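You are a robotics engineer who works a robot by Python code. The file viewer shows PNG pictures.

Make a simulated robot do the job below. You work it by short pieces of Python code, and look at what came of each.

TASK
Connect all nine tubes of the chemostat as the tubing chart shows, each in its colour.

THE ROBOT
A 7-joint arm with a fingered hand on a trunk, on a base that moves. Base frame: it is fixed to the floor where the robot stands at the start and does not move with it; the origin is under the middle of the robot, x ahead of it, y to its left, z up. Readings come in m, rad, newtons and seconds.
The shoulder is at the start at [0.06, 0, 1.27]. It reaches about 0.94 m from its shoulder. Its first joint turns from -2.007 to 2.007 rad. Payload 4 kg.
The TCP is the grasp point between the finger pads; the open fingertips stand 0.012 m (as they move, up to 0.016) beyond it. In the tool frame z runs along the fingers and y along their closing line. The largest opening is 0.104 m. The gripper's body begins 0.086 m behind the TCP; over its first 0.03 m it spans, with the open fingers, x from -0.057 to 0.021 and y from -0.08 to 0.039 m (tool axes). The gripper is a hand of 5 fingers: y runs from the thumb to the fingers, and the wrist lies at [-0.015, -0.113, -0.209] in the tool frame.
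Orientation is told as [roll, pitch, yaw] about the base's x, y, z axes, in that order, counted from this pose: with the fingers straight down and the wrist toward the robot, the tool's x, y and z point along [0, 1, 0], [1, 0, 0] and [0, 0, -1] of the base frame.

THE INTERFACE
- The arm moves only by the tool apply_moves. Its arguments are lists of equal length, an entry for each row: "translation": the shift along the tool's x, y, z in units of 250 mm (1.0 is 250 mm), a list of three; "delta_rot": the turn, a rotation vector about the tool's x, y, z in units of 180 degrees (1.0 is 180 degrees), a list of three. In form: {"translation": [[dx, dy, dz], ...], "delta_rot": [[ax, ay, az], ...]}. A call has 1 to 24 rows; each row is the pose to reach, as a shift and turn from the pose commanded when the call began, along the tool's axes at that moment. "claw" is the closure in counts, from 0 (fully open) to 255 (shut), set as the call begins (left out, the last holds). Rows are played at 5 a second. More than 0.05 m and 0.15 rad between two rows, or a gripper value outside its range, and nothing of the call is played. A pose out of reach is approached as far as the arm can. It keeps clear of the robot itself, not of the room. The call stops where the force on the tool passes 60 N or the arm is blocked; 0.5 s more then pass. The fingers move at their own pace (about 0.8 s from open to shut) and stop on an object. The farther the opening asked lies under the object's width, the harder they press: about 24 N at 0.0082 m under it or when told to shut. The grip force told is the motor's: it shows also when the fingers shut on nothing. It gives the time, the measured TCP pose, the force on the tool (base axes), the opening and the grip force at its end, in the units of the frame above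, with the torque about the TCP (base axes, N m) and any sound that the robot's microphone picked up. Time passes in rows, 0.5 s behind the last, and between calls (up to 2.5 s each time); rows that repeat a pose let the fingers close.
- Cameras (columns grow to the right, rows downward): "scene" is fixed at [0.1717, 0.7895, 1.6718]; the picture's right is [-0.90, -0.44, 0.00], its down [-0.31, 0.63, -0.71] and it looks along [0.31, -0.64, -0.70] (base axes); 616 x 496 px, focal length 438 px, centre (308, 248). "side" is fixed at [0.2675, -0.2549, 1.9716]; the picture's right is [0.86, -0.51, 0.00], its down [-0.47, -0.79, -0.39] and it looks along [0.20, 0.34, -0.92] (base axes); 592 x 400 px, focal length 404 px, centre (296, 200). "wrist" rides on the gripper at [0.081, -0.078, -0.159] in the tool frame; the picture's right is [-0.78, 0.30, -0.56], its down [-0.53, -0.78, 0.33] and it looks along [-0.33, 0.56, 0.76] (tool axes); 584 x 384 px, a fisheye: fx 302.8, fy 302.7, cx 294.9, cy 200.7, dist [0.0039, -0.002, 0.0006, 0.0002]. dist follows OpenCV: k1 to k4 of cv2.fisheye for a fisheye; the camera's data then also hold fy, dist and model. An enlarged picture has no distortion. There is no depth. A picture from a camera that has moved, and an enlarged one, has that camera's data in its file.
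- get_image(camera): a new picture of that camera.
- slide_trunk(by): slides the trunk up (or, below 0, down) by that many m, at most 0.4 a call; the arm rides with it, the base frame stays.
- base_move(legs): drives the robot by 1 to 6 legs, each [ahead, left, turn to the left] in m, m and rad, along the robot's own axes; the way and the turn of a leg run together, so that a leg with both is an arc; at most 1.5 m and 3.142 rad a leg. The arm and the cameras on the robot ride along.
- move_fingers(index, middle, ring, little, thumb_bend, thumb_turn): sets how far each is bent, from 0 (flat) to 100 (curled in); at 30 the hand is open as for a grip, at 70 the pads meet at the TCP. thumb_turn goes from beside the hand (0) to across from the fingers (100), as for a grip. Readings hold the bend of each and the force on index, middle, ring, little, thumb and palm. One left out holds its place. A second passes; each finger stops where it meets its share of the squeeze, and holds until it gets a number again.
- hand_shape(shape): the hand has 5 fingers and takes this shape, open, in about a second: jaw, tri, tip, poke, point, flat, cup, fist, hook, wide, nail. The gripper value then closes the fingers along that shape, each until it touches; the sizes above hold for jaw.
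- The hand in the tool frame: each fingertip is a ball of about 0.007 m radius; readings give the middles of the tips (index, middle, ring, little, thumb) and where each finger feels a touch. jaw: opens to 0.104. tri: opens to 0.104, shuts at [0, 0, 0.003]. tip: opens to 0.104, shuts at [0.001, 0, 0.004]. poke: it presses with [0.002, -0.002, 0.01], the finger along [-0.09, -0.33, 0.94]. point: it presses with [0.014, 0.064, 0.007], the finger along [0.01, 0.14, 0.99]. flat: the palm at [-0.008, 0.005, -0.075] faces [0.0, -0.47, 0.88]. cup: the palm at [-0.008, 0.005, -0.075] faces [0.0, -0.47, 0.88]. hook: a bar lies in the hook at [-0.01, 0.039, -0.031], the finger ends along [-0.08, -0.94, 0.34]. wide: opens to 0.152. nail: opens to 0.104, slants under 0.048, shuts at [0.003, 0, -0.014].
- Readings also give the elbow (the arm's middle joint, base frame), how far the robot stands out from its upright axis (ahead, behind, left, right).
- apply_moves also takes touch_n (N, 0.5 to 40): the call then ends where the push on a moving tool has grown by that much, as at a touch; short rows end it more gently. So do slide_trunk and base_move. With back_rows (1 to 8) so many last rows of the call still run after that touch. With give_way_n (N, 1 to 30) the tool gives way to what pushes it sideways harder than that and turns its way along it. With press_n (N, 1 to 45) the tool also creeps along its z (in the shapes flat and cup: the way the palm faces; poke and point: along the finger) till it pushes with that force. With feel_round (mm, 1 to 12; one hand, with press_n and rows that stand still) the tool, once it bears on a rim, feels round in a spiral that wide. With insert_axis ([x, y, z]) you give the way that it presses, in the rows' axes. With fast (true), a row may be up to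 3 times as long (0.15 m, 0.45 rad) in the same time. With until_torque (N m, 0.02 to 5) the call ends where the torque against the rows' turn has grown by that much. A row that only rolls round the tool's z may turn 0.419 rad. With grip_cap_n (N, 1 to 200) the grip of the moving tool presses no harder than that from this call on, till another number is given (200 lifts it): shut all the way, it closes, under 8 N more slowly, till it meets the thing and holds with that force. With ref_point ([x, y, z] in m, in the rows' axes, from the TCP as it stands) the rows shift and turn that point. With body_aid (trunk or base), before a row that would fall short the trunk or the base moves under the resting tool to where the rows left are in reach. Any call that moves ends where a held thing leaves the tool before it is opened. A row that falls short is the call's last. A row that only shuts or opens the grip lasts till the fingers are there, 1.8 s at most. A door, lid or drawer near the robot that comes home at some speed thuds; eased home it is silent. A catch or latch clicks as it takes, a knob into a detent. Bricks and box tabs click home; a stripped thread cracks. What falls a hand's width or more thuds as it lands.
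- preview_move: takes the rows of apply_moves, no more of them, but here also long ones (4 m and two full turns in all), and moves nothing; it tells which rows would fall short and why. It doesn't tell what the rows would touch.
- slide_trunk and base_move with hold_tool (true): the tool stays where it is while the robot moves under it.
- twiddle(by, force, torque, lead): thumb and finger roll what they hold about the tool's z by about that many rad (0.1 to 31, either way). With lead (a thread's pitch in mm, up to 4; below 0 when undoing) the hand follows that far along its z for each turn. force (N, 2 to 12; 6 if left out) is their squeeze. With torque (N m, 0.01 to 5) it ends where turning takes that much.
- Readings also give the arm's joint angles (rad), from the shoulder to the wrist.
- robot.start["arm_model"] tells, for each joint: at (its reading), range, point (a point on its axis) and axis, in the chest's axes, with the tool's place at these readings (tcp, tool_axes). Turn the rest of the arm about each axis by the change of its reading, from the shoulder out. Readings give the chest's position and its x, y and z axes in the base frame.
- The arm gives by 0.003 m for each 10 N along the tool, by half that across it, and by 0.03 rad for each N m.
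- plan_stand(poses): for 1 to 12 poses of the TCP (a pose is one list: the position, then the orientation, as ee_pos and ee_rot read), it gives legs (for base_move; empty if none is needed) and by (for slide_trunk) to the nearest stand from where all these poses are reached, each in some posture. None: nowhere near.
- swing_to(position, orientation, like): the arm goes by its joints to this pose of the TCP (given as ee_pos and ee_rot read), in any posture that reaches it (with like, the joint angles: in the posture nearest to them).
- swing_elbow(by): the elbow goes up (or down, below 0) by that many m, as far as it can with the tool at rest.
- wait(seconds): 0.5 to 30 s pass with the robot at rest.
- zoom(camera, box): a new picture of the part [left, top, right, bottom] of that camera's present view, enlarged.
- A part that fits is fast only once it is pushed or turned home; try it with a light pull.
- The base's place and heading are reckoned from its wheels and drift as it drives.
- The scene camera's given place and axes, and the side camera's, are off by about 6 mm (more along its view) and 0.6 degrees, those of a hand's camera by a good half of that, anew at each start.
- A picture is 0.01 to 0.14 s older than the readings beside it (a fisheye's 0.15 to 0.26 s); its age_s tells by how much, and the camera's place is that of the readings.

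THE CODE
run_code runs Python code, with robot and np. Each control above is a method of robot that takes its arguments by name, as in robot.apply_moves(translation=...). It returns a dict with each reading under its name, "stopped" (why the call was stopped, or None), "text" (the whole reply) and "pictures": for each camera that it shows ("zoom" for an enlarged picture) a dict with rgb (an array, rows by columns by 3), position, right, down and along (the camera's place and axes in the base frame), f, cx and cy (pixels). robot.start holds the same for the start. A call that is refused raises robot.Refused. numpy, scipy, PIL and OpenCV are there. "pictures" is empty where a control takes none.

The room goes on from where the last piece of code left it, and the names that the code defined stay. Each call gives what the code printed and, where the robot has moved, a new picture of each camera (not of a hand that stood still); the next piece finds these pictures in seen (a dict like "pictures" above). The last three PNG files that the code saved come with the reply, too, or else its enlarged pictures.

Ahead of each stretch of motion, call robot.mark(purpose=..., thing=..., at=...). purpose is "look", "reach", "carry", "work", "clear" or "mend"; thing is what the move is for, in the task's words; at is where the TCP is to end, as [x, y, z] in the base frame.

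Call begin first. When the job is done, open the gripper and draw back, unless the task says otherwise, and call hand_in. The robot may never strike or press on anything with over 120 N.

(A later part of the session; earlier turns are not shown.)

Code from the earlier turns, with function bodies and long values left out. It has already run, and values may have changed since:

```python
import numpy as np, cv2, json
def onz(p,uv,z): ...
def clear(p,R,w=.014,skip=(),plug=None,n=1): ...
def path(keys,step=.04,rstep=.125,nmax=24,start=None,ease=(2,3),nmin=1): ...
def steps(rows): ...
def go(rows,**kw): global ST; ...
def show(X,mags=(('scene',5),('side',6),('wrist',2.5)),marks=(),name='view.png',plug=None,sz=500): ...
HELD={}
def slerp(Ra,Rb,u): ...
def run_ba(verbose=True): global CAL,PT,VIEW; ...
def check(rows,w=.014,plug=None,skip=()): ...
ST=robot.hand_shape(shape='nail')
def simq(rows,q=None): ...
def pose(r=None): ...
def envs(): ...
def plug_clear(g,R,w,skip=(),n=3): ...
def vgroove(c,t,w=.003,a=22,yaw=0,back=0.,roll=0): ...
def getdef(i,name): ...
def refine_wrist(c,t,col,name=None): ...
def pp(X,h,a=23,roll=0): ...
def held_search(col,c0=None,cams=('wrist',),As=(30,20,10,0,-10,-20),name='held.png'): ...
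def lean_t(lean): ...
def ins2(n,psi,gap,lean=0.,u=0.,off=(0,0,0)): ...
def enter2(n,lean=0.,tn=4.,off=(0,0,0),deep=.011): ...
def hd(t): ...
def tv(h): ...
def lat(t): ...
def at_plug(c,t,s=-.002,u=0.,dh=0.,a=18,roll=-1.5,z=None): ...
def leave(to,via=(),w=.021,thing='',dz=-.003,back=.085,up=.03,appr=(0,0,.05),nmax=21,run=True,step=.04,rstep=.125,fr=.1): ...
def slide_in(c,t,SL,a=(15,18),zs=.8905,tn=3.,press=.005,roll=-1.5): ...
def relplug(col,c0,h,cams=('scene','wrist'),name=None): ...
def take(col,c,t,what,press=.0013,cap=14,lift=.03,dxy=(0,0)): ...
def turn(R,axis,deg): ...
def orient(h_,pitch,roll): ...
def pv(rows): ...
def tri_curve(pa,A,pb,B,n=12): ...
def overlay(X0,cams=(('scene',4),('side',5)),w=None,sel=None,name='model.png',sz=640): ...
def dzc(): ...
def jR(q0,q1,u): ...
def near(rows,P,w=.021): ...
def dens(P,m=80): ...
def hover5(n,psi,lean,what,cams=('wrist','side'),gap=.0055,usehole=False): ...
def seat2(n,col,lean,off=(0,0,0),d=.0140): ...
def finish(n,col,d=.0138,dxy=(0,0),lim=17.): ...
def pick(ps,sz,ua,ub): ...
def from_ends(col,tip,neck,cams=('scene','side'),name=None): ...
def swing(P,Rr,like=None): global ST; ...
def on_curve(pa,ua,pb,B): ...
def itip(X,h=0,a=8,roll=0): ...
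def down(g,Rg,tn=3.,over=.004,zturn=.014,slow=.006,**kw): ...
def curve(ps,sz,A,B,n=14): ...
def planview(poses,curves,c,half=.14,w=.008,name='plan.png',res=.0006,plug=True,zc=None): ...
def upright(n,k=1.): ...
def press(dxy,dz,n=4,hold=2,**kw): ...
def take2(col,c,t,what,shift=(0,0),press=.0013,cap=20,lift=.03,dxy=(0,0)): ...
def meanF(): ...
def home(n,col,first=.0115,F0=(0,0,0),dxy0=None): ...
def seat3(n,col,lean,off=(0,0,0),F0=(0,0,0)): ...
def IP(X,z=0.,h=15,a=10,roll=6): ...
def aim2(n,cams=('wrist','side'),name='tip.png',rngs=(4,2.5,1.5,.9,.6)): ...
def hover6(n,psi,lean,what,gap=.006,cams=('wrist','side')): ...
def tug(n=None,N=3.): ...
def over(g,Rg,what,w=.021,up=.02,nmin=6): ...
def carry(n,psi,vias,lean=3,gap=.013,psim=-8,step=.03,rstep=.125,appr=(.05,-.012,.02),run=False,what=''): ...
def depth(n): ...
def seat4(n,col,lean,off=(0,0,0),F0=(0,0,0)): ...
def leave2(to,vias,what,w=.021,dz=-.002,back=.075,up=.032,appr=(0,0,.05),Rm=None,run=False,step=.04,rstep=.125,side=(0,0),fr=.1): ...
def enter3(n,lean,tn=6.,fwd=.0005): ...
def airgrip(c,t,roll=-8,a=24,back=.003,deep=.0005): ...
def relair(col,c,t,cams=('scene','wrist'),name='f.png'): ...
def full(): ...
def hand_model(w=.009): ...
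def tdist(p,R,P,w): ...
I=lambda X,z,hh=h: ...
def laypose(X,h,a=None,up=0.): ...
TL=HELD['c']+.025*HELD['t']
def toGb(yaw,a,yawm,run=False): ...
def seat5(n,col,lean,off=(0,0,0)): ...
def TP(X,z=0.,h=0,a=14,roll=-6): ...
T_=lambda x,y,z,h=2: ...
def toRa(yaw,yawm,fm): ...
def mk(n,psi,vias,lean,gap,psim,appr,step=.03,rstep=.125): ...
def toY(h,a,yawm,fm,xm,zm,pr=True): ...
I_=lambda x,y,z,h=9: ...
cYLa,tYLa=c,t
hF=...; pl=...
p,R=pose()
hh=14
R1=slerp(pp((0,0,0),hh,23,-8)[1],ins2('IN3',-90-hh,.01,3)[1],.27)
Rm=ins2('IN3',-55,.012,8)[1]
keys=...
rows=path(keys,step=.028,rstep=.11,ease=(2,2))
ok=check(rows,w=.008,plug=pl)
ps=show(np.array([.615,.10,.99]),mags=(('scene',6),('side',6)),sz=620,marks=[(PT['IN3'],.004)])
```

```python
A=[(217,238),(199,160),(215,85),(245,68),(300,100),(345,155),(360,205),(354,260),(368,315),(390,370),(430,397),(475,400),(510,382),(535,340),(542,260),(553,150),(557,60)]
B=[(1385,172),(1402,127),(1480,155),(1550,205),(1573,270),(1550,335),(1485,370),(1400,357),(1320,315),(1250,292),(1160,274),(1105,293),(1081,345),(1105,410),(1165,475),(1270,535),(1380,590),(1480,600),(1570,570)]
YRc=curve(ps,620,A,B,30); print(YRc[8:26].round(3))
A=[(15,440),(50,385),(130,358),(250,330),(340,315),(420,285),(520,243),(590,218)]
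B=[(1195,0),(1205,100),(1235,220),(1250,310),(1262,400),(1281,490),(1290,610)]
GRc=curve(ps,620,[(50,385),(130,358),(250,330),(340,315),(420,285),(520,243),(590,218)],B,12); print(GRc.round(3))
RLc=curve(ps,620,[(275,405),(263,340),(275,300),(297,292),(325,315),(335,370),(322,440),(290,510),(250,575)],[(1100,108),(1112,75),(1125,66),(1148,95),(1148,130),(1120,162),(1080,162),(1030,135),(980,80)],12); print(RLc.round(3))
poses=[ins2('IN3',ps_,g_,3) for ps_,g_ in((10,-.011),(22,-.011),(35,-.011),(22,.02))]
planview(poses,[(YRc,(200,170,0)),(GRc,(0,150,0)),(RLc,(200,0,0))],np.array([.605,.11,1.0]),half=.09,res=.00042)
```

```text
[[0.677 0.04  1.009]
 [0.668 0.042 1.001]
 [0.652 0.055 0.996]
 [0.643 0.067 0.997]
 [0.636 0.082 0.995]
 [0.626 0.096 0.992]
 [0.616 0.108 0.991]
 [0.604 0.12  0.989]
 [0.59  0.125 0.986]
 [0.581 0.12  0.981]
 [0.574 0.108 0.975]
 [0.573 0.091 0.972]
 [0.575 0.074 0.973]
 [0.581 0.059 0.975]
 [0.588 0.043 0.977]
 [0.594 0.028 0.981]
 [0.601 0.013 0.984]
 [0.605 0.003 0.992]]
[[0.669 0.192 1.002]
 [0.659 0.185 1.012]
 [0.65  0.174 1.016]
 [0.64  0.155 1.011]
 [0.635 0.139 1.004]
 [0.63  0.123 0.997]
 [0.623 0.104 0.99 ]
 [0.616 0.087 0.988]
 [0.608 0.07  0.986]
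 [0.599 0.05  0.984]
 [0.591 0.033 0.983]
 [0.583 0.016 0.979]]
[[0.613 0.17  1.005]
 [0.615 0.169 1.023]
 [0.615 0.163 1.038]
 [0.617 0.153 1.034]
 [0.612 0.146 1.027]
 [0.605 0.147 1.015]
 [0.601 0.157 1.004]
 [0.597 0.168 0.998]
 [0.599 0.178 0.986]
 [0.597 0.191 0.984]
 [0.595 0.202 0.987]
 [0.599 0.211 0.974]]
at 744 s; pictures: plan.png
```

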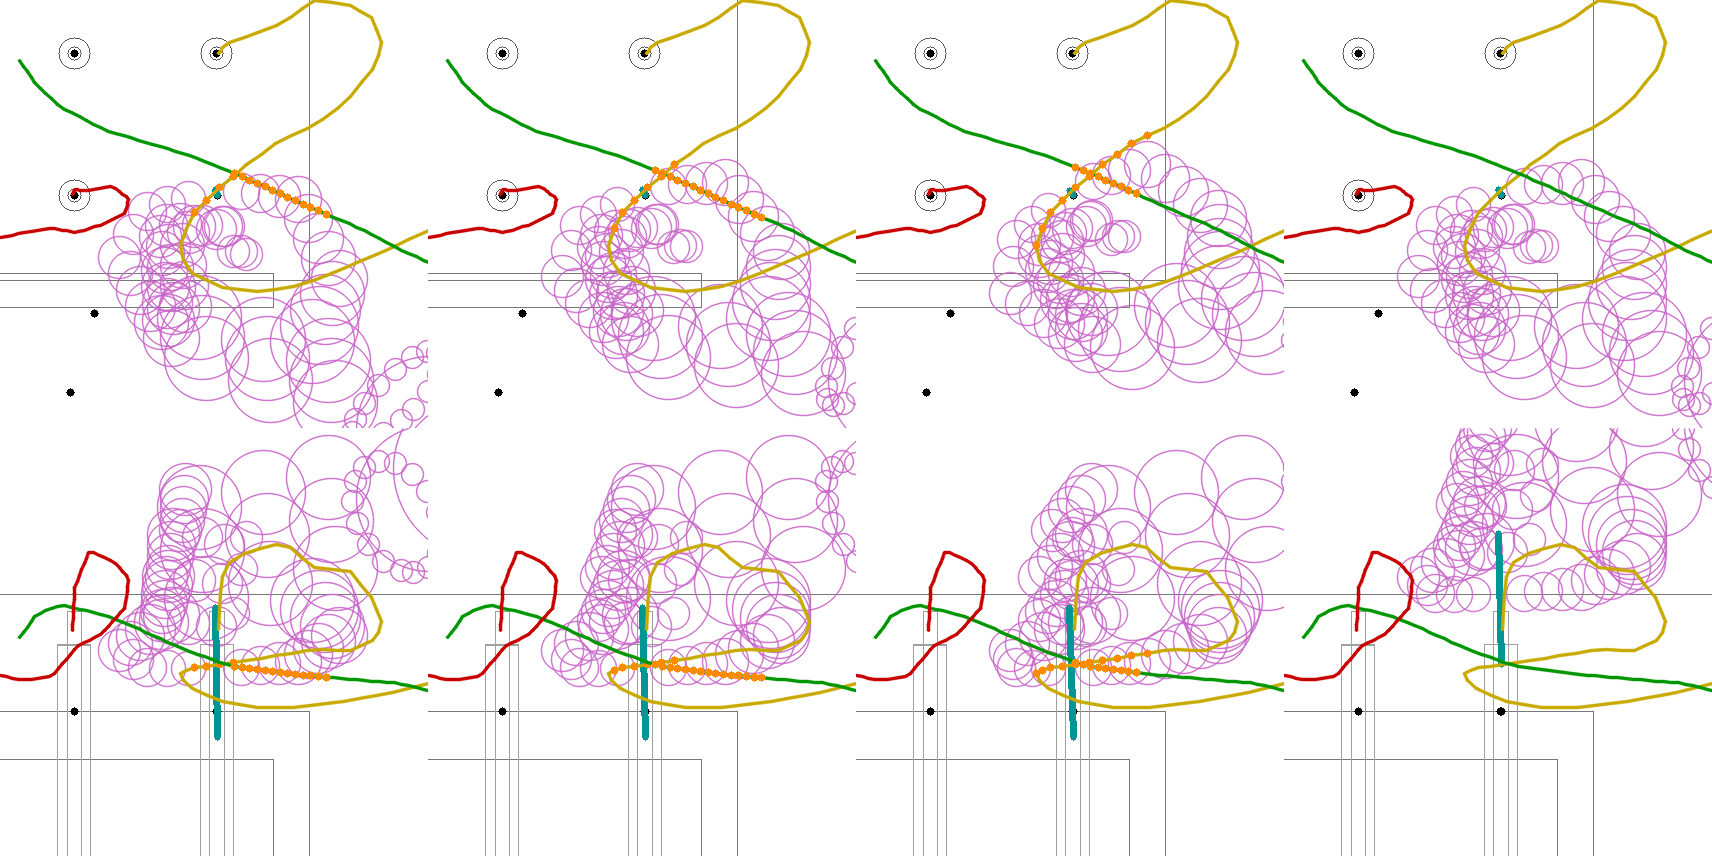

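```python
p,R=pose(); pl=(HELD['c'],HELD['t']); hF,RF=ins2('IN3',12,.004,3); Rm=ins2('IN3',-45,.012,8)[1]
keys=[(np.array([.445,.16,.99]),slerp(R,Rm,.8)),(np.array([.465,.095,1.012]),slerp(Rm,RF,.4)),(np.array([.53,.08,1.013]),slerp(Rm,RF,.95))]
rows=path(keys,step=.028,rstep=.12,ease=(2,2))
ok=check(rows,w=.008,plug=pl); qs,_=simq(rows); print(np.abs(np.diff(qs,axis=0)).max(),qs[::3].round(2))
if ok:
    robot.mark(purpose='carry',thing='yellow lactose tube end to IN 3',at=hF.tolist()); go(rows)
    if ST['width']>.004: held_search('Y',name='held.png',As=(30,22,14,6,-2))
    ps=show(np.array([.55,.15,.95]),mags=(('scene',2.6),('side',3)),sz=600)
```

```text
rows 18 steps [0.014 0.114] least 17 (0.0616, 'pump', 'ptip') end (0.0616, 'pump', 'ptip') forearm (0.174, 'table') qend [-0.48  0.86 -0.77  2.2  -0.96 -1.54 -0.77] ik 0.0001
   ['every row is in reach']
0.24696935649866456 [[-1.23  0.7  -0.43  2.06  1.69 -0.58 -1.1 ]
 [-1.28  0.69 -0.48  2.16  1.42 -0.62 -1.09]
 [-1.28  0.69 -0.51  2.3   1.02 -0.72 -1.02]
 [-1.13  0.67 -0.55  2.46  0.44 -0.94 -0.89]
 [-0.82  0.73 -0.66  2.48 -0.28 -1.24 -0.79]
 [-0.56  0.83 -0.77  2.29 -0.82 -1.49 -0.77]]
t 748.1 stop None pos [0.5309, 0.0802, 1.0132] F [-0.7, 1.0, 0.0] T [-0.04, 0.0, 0.02] w 0.0067 grip 9.6 ff [8.5, 0.0, 0.0, 0.1, 8.4, 0.1]
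  q [-0.532, 0.895, -0.831, 2.199, -0.939, -1.587, -0.733] elbow [0.2948, 0.1393, 1.3921] trunk [-0.755, 0.235] tips [0.0033, 0.0094, -0.0132] [0.0028, -0.013, -0.016]
  > touch: [[0.0033, 0.0059, -0.0138], -, -, -, [0.003, -0.0073, -0.0148]]
  > joints allow a turn about the tool's z of: [5.236, -3.142]
  > stops so far: 1
  off [ 0.6941 -0.3537  0.3262] [ 0.06  0.22 -0.07]
held [  5.9  -1.2 -12.4] a,side (np.float64(15.1), np.float64(-2.8)) pinch at -3.0 miss [ 0.3 -0.  -1.1] inl 64 72 shift [[-0.0, 0.0]] | world tip [0.5131 0.0745 0.9889] tilt [-9.6 -4. ]
at 748 s; pictures: scene, wrist, side, held.png, view.png
```

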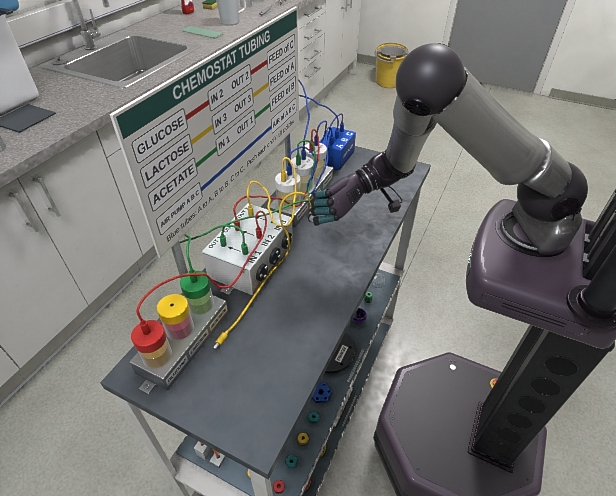

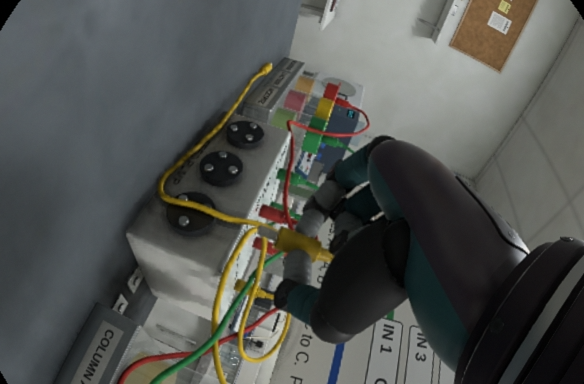

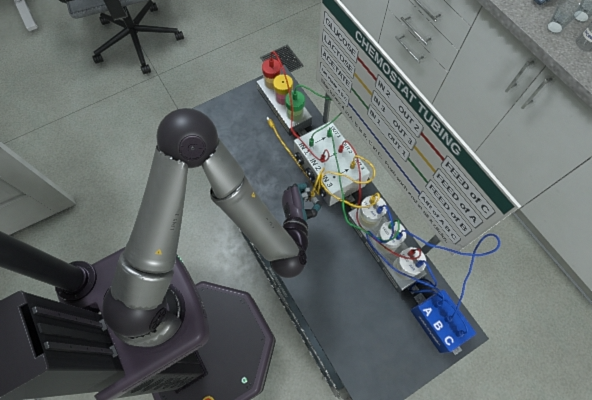

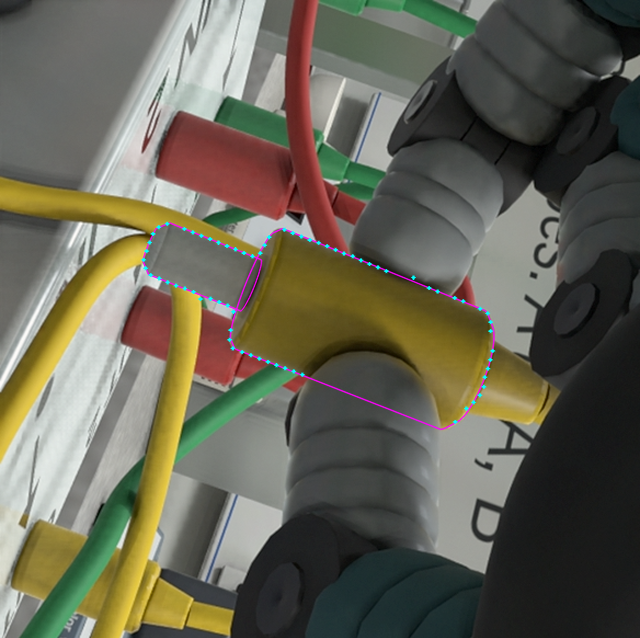

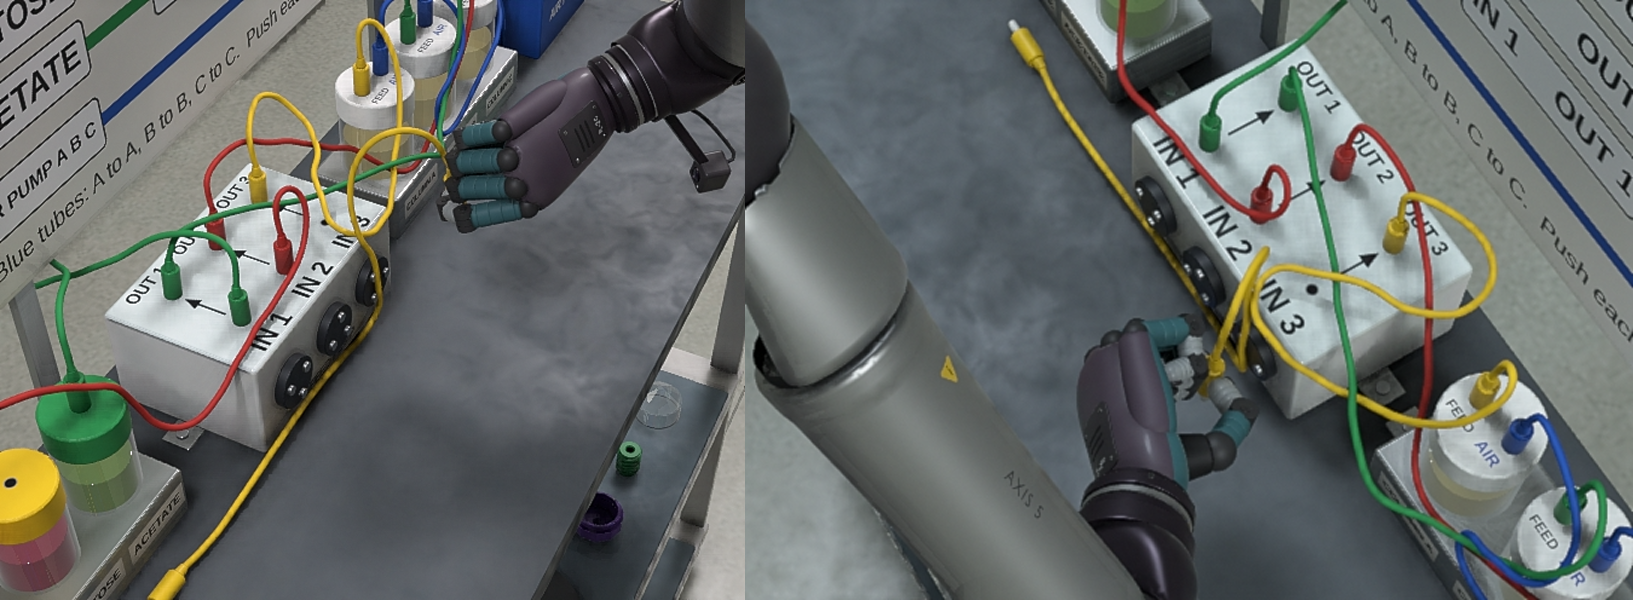

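```python
import inspect
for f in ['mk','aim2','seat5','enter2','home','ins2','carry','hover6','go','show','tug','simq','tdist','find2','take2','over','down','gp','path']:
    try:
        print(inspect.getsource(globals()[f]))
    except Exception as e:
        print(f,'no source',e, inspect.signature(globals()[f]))
print(HELD)
full()
```

```text
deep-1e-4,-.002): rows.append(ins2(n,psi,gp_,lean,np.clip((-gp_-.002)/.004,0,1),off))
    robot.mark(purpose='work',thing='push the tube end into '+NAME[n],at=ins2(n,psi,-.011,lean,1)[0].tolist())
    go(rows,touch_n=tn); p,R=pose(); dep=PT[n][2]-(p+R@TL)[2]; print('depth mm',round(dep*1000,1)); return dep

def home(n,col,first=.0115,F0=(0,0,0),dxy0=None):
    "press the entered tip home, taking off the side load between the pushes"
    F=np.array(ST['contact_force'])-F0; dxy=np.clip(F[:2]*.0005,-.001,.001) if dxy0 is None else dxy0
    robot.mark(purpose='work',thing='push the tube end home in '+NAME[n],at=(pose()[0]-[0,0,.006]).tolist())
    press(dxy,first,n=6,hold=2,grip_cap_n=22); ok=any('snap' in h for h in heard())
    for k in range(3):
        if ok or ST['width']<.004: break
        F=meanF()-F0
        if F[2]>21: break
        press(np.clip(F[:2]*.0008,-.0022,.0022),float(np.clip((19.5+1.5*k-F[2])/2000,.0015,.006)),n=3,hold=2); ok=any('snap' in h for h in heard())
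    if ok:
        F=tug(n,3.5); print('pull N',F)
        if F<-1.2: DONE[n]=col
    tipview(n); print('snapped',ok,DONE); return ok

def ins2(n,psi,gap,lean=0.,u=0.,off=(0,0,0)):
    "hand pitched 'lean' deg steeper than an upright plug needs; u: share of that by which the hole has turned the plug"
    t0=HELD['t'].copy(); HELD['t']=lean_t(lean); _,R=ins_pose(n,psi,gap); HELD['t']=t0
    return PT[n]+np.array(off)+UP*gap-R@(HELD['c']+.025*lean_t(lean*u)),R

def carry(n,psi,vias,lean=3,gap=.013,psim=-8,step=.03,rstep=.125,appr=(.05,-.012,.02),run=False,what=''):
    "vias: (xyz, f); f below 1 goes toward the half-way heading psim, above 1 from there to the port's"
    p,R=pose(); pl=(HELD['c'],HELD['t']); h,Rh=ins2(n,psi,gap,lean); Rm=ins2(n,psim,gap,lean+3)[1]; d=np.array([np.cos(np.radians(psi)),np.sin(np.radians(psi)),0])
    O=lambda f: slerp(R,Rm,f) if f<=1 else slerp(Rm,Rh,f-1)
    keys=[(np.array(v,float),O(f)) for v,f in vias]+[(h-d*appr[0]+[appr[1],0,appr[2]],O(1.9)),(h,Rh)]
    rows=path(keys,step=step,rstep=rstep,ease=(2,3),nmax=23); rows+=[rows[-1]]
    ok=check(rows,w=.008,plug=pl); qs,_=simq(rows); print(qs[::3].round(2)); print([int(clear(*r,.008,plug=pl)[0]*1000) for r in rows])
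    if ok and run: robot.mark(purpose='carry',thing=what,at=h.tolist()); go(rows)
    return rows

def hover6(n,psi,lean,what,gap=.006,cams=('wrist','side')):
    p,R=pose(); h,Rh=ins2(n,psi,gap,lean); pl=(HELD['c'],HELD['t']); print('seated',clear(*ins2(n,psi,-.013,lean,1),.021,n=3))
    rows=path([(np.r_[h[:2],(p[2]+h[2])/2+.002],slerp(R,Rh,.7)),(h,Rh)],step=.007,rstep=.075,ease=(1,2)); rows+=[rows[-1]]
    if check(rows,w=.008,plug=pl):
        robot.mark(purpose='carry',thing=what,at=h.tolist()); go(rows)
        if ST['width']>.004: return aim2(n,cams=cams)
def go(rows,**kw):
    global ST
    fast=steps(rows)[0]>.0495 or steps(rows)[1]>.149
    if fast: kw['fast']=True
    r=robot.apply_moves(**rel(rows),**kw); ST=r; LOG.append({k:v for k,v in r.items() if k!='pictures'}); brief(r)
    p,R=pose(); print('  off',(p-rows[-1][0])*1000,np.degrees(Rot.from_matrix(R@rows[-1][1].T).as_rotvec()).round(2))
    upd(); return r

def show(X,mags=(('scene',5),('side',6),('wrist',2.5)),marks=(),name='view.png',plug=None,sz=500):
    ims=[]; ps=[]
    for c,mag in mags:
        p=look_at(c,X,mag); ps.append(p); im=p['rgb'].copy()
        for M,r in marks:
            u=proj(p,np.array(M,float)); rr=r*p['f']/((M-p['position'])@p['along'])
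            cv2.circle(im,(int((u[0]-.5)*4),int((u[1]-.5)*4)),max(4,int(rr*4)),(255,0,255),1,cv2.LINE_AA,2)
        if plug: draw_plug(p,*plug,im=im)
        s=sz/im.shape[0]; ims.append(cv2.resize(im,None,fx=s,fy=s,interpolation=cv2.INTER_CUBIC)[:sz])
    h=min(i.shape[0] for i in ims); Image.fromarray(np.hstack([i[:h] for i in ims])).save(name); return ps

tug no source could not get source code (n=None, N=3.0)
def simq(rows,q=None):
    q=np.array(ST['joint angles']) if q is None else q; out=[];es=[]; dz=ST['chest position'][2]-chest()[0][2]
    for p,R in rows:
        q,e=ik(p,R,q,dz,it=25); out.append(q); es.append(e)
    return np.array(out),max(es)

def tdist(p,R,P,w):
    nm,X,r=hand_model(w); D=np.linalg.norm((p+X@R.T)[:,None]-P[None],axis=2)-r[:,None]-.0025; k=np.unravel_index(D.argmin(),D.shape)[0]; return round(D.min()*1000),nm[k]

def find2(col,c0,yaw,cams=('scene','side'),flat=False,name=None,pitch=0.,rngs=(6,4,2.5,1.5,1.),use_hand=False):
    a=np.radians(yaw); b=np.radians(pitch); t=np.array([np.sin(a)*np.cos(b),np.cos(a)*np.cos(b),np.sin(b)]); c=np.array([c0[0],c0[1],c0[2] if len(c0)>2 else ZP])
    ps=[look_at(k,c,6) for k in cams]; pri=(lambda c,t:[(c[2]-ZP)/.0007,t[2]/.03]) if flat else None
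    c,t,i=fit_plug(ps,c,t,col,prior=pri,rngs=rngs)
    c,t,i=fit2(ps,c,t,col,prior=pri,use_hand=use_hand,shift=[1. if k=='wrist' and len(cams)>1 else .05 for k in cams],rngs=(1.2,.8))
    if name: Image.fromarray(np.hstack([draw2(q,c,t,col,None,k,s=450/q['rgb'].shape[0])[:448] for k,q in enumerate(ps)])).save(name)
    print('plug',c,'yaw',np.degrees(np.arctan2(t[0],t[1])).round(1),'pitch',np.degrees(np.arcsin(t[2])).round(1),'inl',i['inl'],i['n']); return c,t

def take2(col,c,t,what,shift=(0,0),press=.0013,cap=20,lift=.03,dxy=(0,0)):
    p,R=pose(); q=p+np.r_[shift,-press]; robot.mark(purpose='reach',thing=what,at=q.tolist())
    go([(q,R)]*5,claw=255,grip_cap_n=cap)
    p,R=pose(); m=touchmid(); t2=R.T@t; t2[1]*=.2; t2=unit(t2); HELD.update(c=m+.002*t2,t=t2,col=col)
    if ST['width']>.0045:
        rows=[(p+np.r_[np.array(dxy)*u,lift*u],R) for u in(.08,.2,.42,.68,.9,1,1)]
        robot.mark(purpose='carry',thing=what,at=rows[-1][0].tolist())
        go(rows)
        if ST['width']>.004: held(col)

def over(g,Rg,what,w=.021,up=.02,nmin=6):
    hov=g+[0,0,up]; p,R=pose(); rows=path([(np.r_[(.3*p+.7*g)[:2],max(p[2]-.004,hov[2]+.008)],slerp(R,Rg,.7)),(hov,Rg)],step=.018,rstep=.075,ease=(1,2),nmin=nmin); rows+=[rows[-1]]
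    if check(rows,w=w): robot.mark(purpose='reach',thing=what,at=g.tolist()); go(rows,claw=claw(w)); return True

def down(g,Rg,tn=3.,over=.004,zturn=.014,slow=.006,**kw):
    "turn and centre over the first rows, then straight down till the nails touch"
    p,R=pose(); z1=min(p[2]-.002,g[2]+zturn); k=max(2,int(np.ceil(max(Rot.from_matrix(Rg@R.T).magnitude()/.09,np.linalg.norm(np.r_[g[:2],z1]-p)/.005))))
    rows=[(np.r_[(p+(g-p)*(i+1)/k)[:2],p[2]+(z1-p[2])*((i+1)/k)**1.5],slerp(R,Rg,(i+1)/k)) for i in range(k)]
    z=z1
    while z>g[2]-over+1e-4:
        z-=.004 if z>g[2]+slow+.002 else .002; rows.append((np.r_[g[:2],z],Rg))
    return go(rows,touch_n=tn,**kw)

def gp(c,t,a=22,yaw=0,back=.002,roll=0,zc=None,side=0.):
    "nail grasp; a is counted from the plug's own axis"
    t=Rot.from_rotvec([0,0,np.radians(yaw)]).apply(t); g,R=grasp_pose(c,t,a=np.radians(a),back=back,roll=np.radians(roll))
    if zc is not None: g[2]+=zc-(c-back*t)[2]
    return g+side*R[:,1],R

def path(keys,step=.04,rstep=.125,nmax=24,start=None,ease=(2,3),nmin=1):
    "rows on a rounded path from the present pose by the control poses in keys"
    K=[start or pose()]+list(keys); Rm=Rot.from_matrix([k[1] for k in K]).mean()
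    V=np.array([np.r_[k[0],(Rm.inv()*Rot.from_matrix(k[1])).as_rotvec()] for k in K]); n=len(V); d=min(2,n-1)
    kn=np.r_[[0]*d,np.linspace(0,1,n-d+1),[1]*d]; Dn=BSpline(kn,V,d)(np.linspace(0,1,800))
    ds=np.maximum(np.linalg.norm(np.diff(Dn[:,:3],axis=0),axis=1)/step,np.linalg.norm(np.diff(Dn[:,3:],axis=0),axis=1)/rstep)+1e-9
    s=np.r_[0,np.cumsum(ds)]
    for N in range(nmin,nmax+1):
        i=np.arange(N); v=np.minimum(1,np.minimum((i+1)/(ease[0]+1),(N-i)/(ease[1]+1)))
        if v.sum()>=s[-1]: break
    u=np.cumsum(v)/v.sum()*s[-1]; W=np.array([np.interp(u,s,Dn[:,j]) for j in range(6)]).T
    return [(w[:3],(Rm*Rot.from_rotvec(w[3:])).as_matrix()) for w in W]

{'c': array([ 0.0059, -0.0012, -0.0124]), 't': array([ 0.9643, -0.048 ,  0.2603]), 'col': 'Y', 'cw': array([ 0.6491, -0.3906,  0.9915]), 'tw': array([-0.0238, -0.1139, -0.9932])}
at 748 s; pictures: a.png, b.png
```

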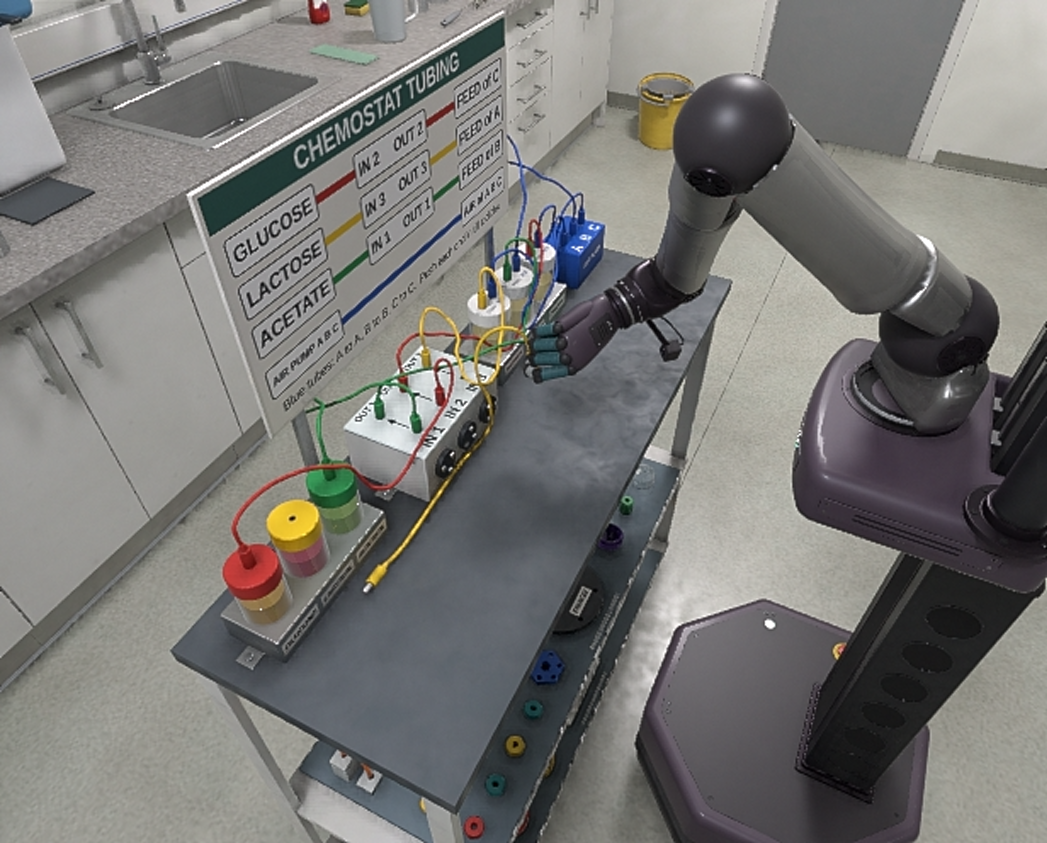

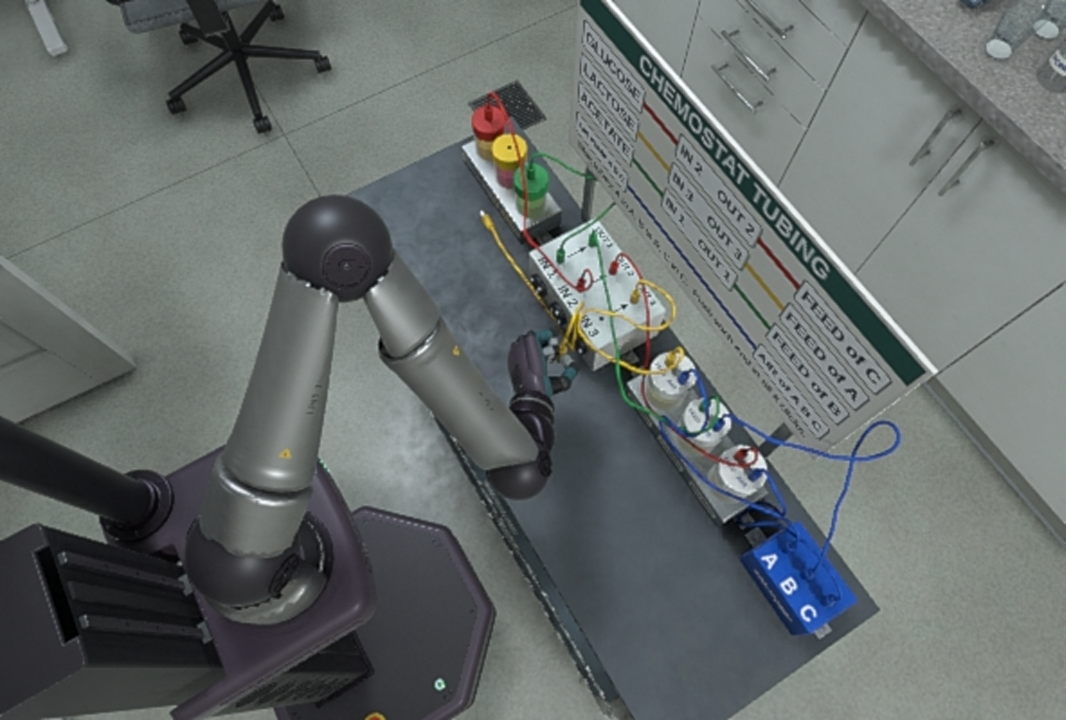

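```python
ps=show(np.array([0.585,0.105,0.985]),mags=(('scene',5),('side',5),('wrist',1.6)),marks=[(PT['IN3'],.004)],sz=620)
print(PT['IN3'],TL)
```

```text
[0.6128 0.1088 0.9709] [ 0.0272  0.0004 -0.0135]
at 748 s; pictures: none, as the robot has not moved
```

View view.png

```text
The path view.png is not an absolute path, it should start with `/`. Maybe you meant /view.png?
```

```python
ps=show(np.array([0.585,0.105,0.985]),mags=(('scene',5),('side',5),('wrist',1.6)),marks=[(PT['IN3'],.004)],sz=620,name='v1.png')
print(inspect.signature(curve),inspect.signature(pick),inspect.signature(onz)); print(YRc.shape); print(YRc[::max(1,len(YRc)//25)].round(3))
```

```text
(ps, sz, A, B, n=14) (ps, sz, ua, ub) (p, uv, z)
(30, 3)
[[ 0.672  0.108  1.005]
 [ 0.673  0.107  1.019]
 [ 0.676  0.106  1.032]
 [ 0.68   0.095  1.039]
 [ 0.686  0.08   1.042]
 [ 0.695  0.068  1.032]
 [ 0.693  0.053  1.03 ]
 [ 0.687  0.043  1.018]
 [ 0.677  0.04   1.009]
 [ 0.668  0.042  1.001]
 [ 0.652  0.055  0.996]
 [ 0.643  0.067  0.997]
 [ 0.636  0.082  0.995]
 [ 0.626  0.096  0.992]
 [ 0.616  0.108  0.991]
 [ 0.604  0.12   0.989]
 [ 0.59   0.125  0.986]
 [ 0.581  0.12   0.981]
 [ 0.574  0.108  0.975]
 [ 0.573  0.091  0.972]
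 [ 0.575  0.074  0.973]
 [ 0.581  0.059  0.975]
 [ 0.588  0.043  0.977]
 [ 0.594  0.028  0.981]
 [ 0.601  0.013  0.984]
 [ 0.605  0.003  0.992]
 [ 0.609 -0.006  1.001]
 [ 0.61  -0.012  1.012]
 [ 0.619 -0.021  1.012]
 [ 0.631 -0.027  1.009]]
at 748 s; pictures: none, as the robot has not moved
```

```python
ps=show(np.array([0.585,0.105,0.985]),mags=(('scene',5),('side',5)),marks=[(PT['IN3'],.004)],sz=560,name='v1.png')
pw=show(np.array([0.57,0.10,0.985]),mags=(('wrist',1.8),),marks=[(PT['IN3'],.004)],sz=560,name='v2.png')
```

```text
at 748 s; pictures: v1.png, v2.png
```

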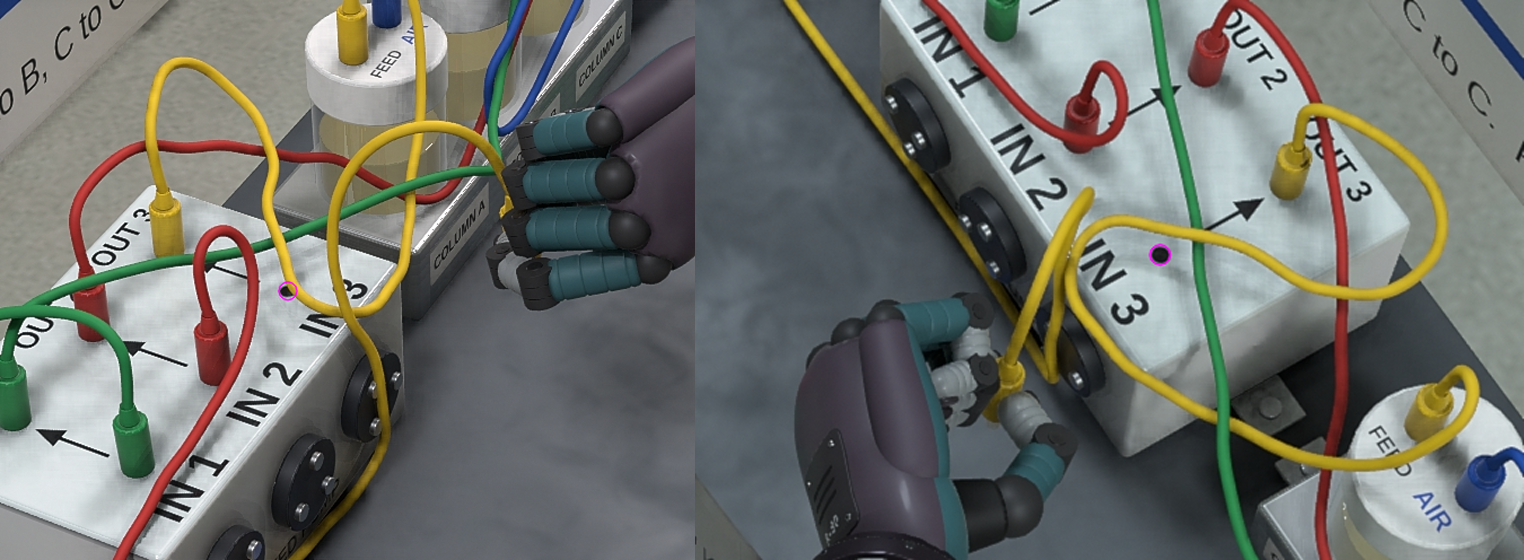

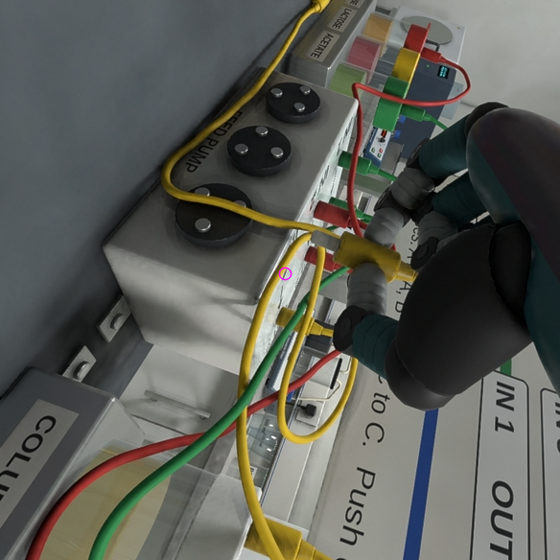

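```python
p,R=pose(); pl=(HELD['c'],HELD['t'])
for psi in (5,10,15,20):
  for lean in (3,6,9):
    print(psi,lean,clear(*ins2('IN3',psi,-.013,lean,1),.021,n=3))
psi,lean=12,5
def IPs(x,y,gap,psi_=psi,lean_=lean):
    return ins2('IN3',psi_,gap,lean_,0,(x-PT['IN3'][0],y-PT['IN3'][1],0))
keys=[IPs(.555,.074,.017,11),IPs(.580,.084,.013),IPs(.592,.093,.0045),IPs(*PT['IN3'][:2],.004)]
rows=path(keys,step=.014,rstep=.06,ease=(2,3),nmax=23); rows+=[rows[-1]]
print(len(rows),check(rows,w=.008,plug=pl)); qs,e=simq(rows); print(qs[::3].round(2),e)
TLh=HELD['c']+.025*HELD['t']
for r in rows: print((r[0]+r[1]@TLh).round(3),int(clear(*r,.008,plug=pl)[0]*1000),tdist(*r,dens(YRc),.008),tdist(*r,dens(GRc),.008),tdist(*r,dens(RLc),.008))
```

```text
5 3 [(0.0064, 'pump', 'tIP'), (0.0081, 'plugIN2', 'iDIP'), (0.0121, 'neckIN2', 'iDIP')]
5 6 [(0.0069, 'pump', 'tIP'), (0.0078, 'plugIN2', 'iDIP'), (0.0118, 'neckIN2', 'iDIP')]
5 9 [(0.0073, 'pump', 'tIP'), (0.0074, 'plugIN2', 'iDIP'), (0.0114, 'neckIN2', 'iDIP')]
10 3 [(0.0064, 'pump', 'tIP'), (0.0111, 'plugIN2', 'iDIP'), (0.0151, 'neckIN2', 'iDIP')]
10 6 [(0.0069, 'pump', 'tIP'), (0.011, 'plugIN2', 'iDIP'), (0.015, 'neckIN2', 'iDIP')]
10 9 [(0.0074, 'pump', 'tIP'), (0.0108, 'plugIN2', 'iDIP'), (0.0148, 'neckIN2', 'iDIP')]
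15 3 [(0.0065, 'pump', 'tIP'), (0.0131, 'plugIN2', 'iDIP'), (0.0171, 'neckIN2', 'iDIP')]
15 6 [(0.0069, 'pump', 'tIP'), (0.0129, 'plugIN2', 'iDIP'), (0.0169, 'neckIN2', 'iDIP')]
15 9 [(0.0074, 'pump', 'tIP'), (0.0127, 'plugIN2', 'iDIP'), (0.0167, 'neckIN2', 'iDIP')]
20 3 [(0.0064, 'pump', 'tIP'), (0.0154, 'plugIN2', 'iDIP'), (0.0194, 'neckIN2', 'iDIP')]
20 6 [(0.0069, 'pump', 'tIP'), (0.0152, 'plugIN2', 'iDIP'), (0.0192, 'neckIN2', 'iDIP')]
20 9 [(0.0073, 'pump', 'tIP'), (0.015, 'plugIN2', 'iDIP'), (0.019, 'neckIN2', 'iDIP')]
rows 12 steps [0.013 0.029] least 10 (0.004, 'pump', 'ptip') end (0.004, 'pump', 'ptip') forearm (0.104, 'colA') qend [-0.39  0.98 -0.6   1.87 -0.87 -1.45 -0.71] ik 0.0001
   ['every row is in reach']
12 True
[[-0.52  0.9  -0.82  2.18 -0.93 -1.59 -0.73]
 [-0.43  0.94 -0.73  2.07 -0.91 -1.6  -0.76]
 [-0.39  0.97 -0.65  1.95 -0.89 -1.53 -0.74]
 [-0.39  0.98 -0.61  1.88 -0.87 -1.46 -0.71]] 7.779297591559083e-05
[0.518 0.074 0.989] 59 (60, 'ttip') (68, 'tIP') (90, 'iDIP')
[0.527 0.075 0.989] 51 (53, 'ttip') (61, 'tIP') (83, 'iDIP')
[0.54  0.075 0.988] 38 (45, 'ttip') (50, 'tIP') (72, 'iDIP')
[0.553 0.076 0.987] 27 (37, 'ttip') (40, 'tIP') (61, 'iDIP')
[0.566 0.078 0.986] 18 (31, 'ttip') (31, 'tIP') (50, 'iDIP')
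[0.578 0.083 0.984] 12 (24, 'iDIP') (23, 'tIP') (38, 'iDIP')
[0.588 0.09  0.979] 7 (15, 'iDIP') (15, 'tIP') (27, 'iDIP')
[0.598 0.097 0.976] 5 (9, 'itip') (9, 'tIP') (16, 'iDIP')
[0.605 0.103 0.975] 4 (5, 'itip') (7, 'tIP') (8, 'iDIP')
[0.61  0.107 0.975] 4 (5, 'itip') (6, 'ttip') (3, 'iDIP')
[0.613 0.109 0.975] 4 (4, 'ttip') (5, 'ttip') (0, 'iDIP')
[0.613 0.109 0.975] 4 (4, 'ttip') (5, 'ttip') (0, 'iDIP')
at 748 s; pictures: scene, wrist, side
```

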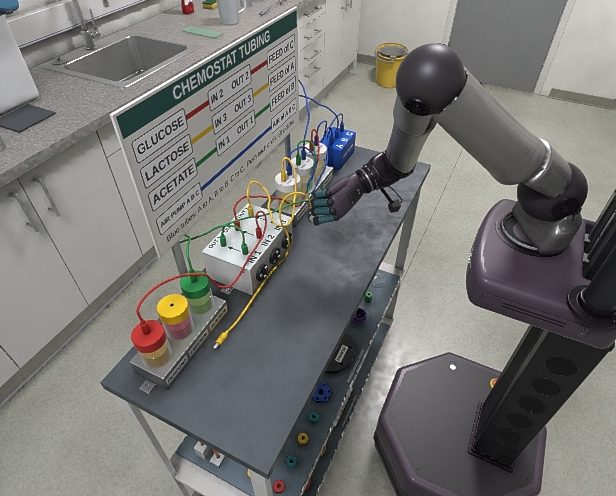

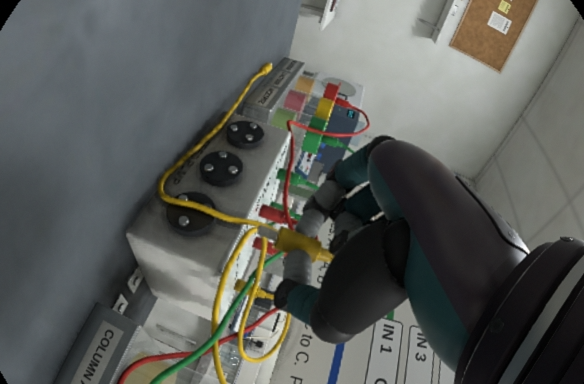

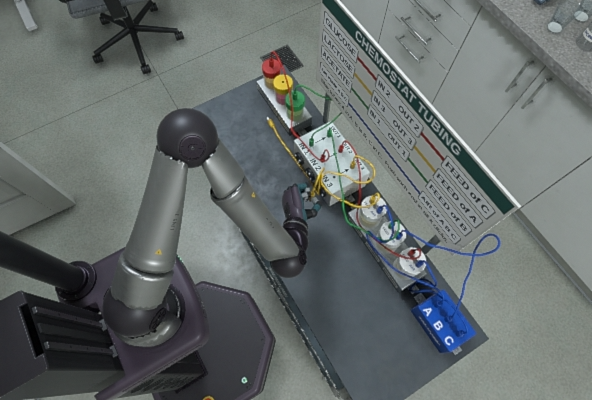

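```python
robot.mark(purpose='carry',thing='yellow tube end to IN 3',at=rows[-1][0].tolist())
go(rows)
if ST['width']>.004:
    e=aim2('IN3')
    ps=show(np.array([0.60,0.11,0.99]),mags=(('scene',5),('side',5)),marks=[(PT['IN3'],.004)],sz=560,name='v1.png')
```

```text
t 751.0 stop None pos [0.6271, 0.1125, 0.9993] F [-0.8, -0.3, 0.6] T [-0.03, 0.01, 0.03] w 0.0067 grip 9.5 ff [8.2, 0.1, 0.0, 0.1, 8.7, 0.0]
  q [-0.461, 1.03, -0.696, 1.88, -0.817, -1.518, -0.665] elbow [0.3262, 0.1354, 1.3548] trunk [-0.755, 0.235] tips [0.0033, 0.0094, -0.0132] [0.0028, -0.013, -0.016]
  > touch: [[0.0032, 0.0062, -0.0144], -, -, -, [0.0033, -0.0071, -0.0152]]
  > joints allow a turn about the tool's z of: [5.411, -3.142]
  > stops so far: 1
  off [-0.9151 -0.6333 -1.574 ] [ 0.02 -0.03 -0.02]
held [  5.9  -1.2 -12.3] a,side (np.float64(16.2), np.float64(-3.2)) pinch at -3.0 miss [ 0.3  0.3 -1.1] inl 52 68 shift [[-0.0, 0.0]] | world tip [0.6123 0.1085 0.9734] tilt [-3.7 -1.1]
all views: moved [ 1.2 -0.2  1.6] points [57, 12] inl 55 69 shift [[-1.1, -1.4], [0.1, -0.3]]
a,side (np.float64(15.6), np.float64(-3.5)) tip to port mm [-0.5  0.7 -4.2] tilt [-4.2 -1.5]
at 751 s; pictures: scene, wrist, side, tip.png, v1.png
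```

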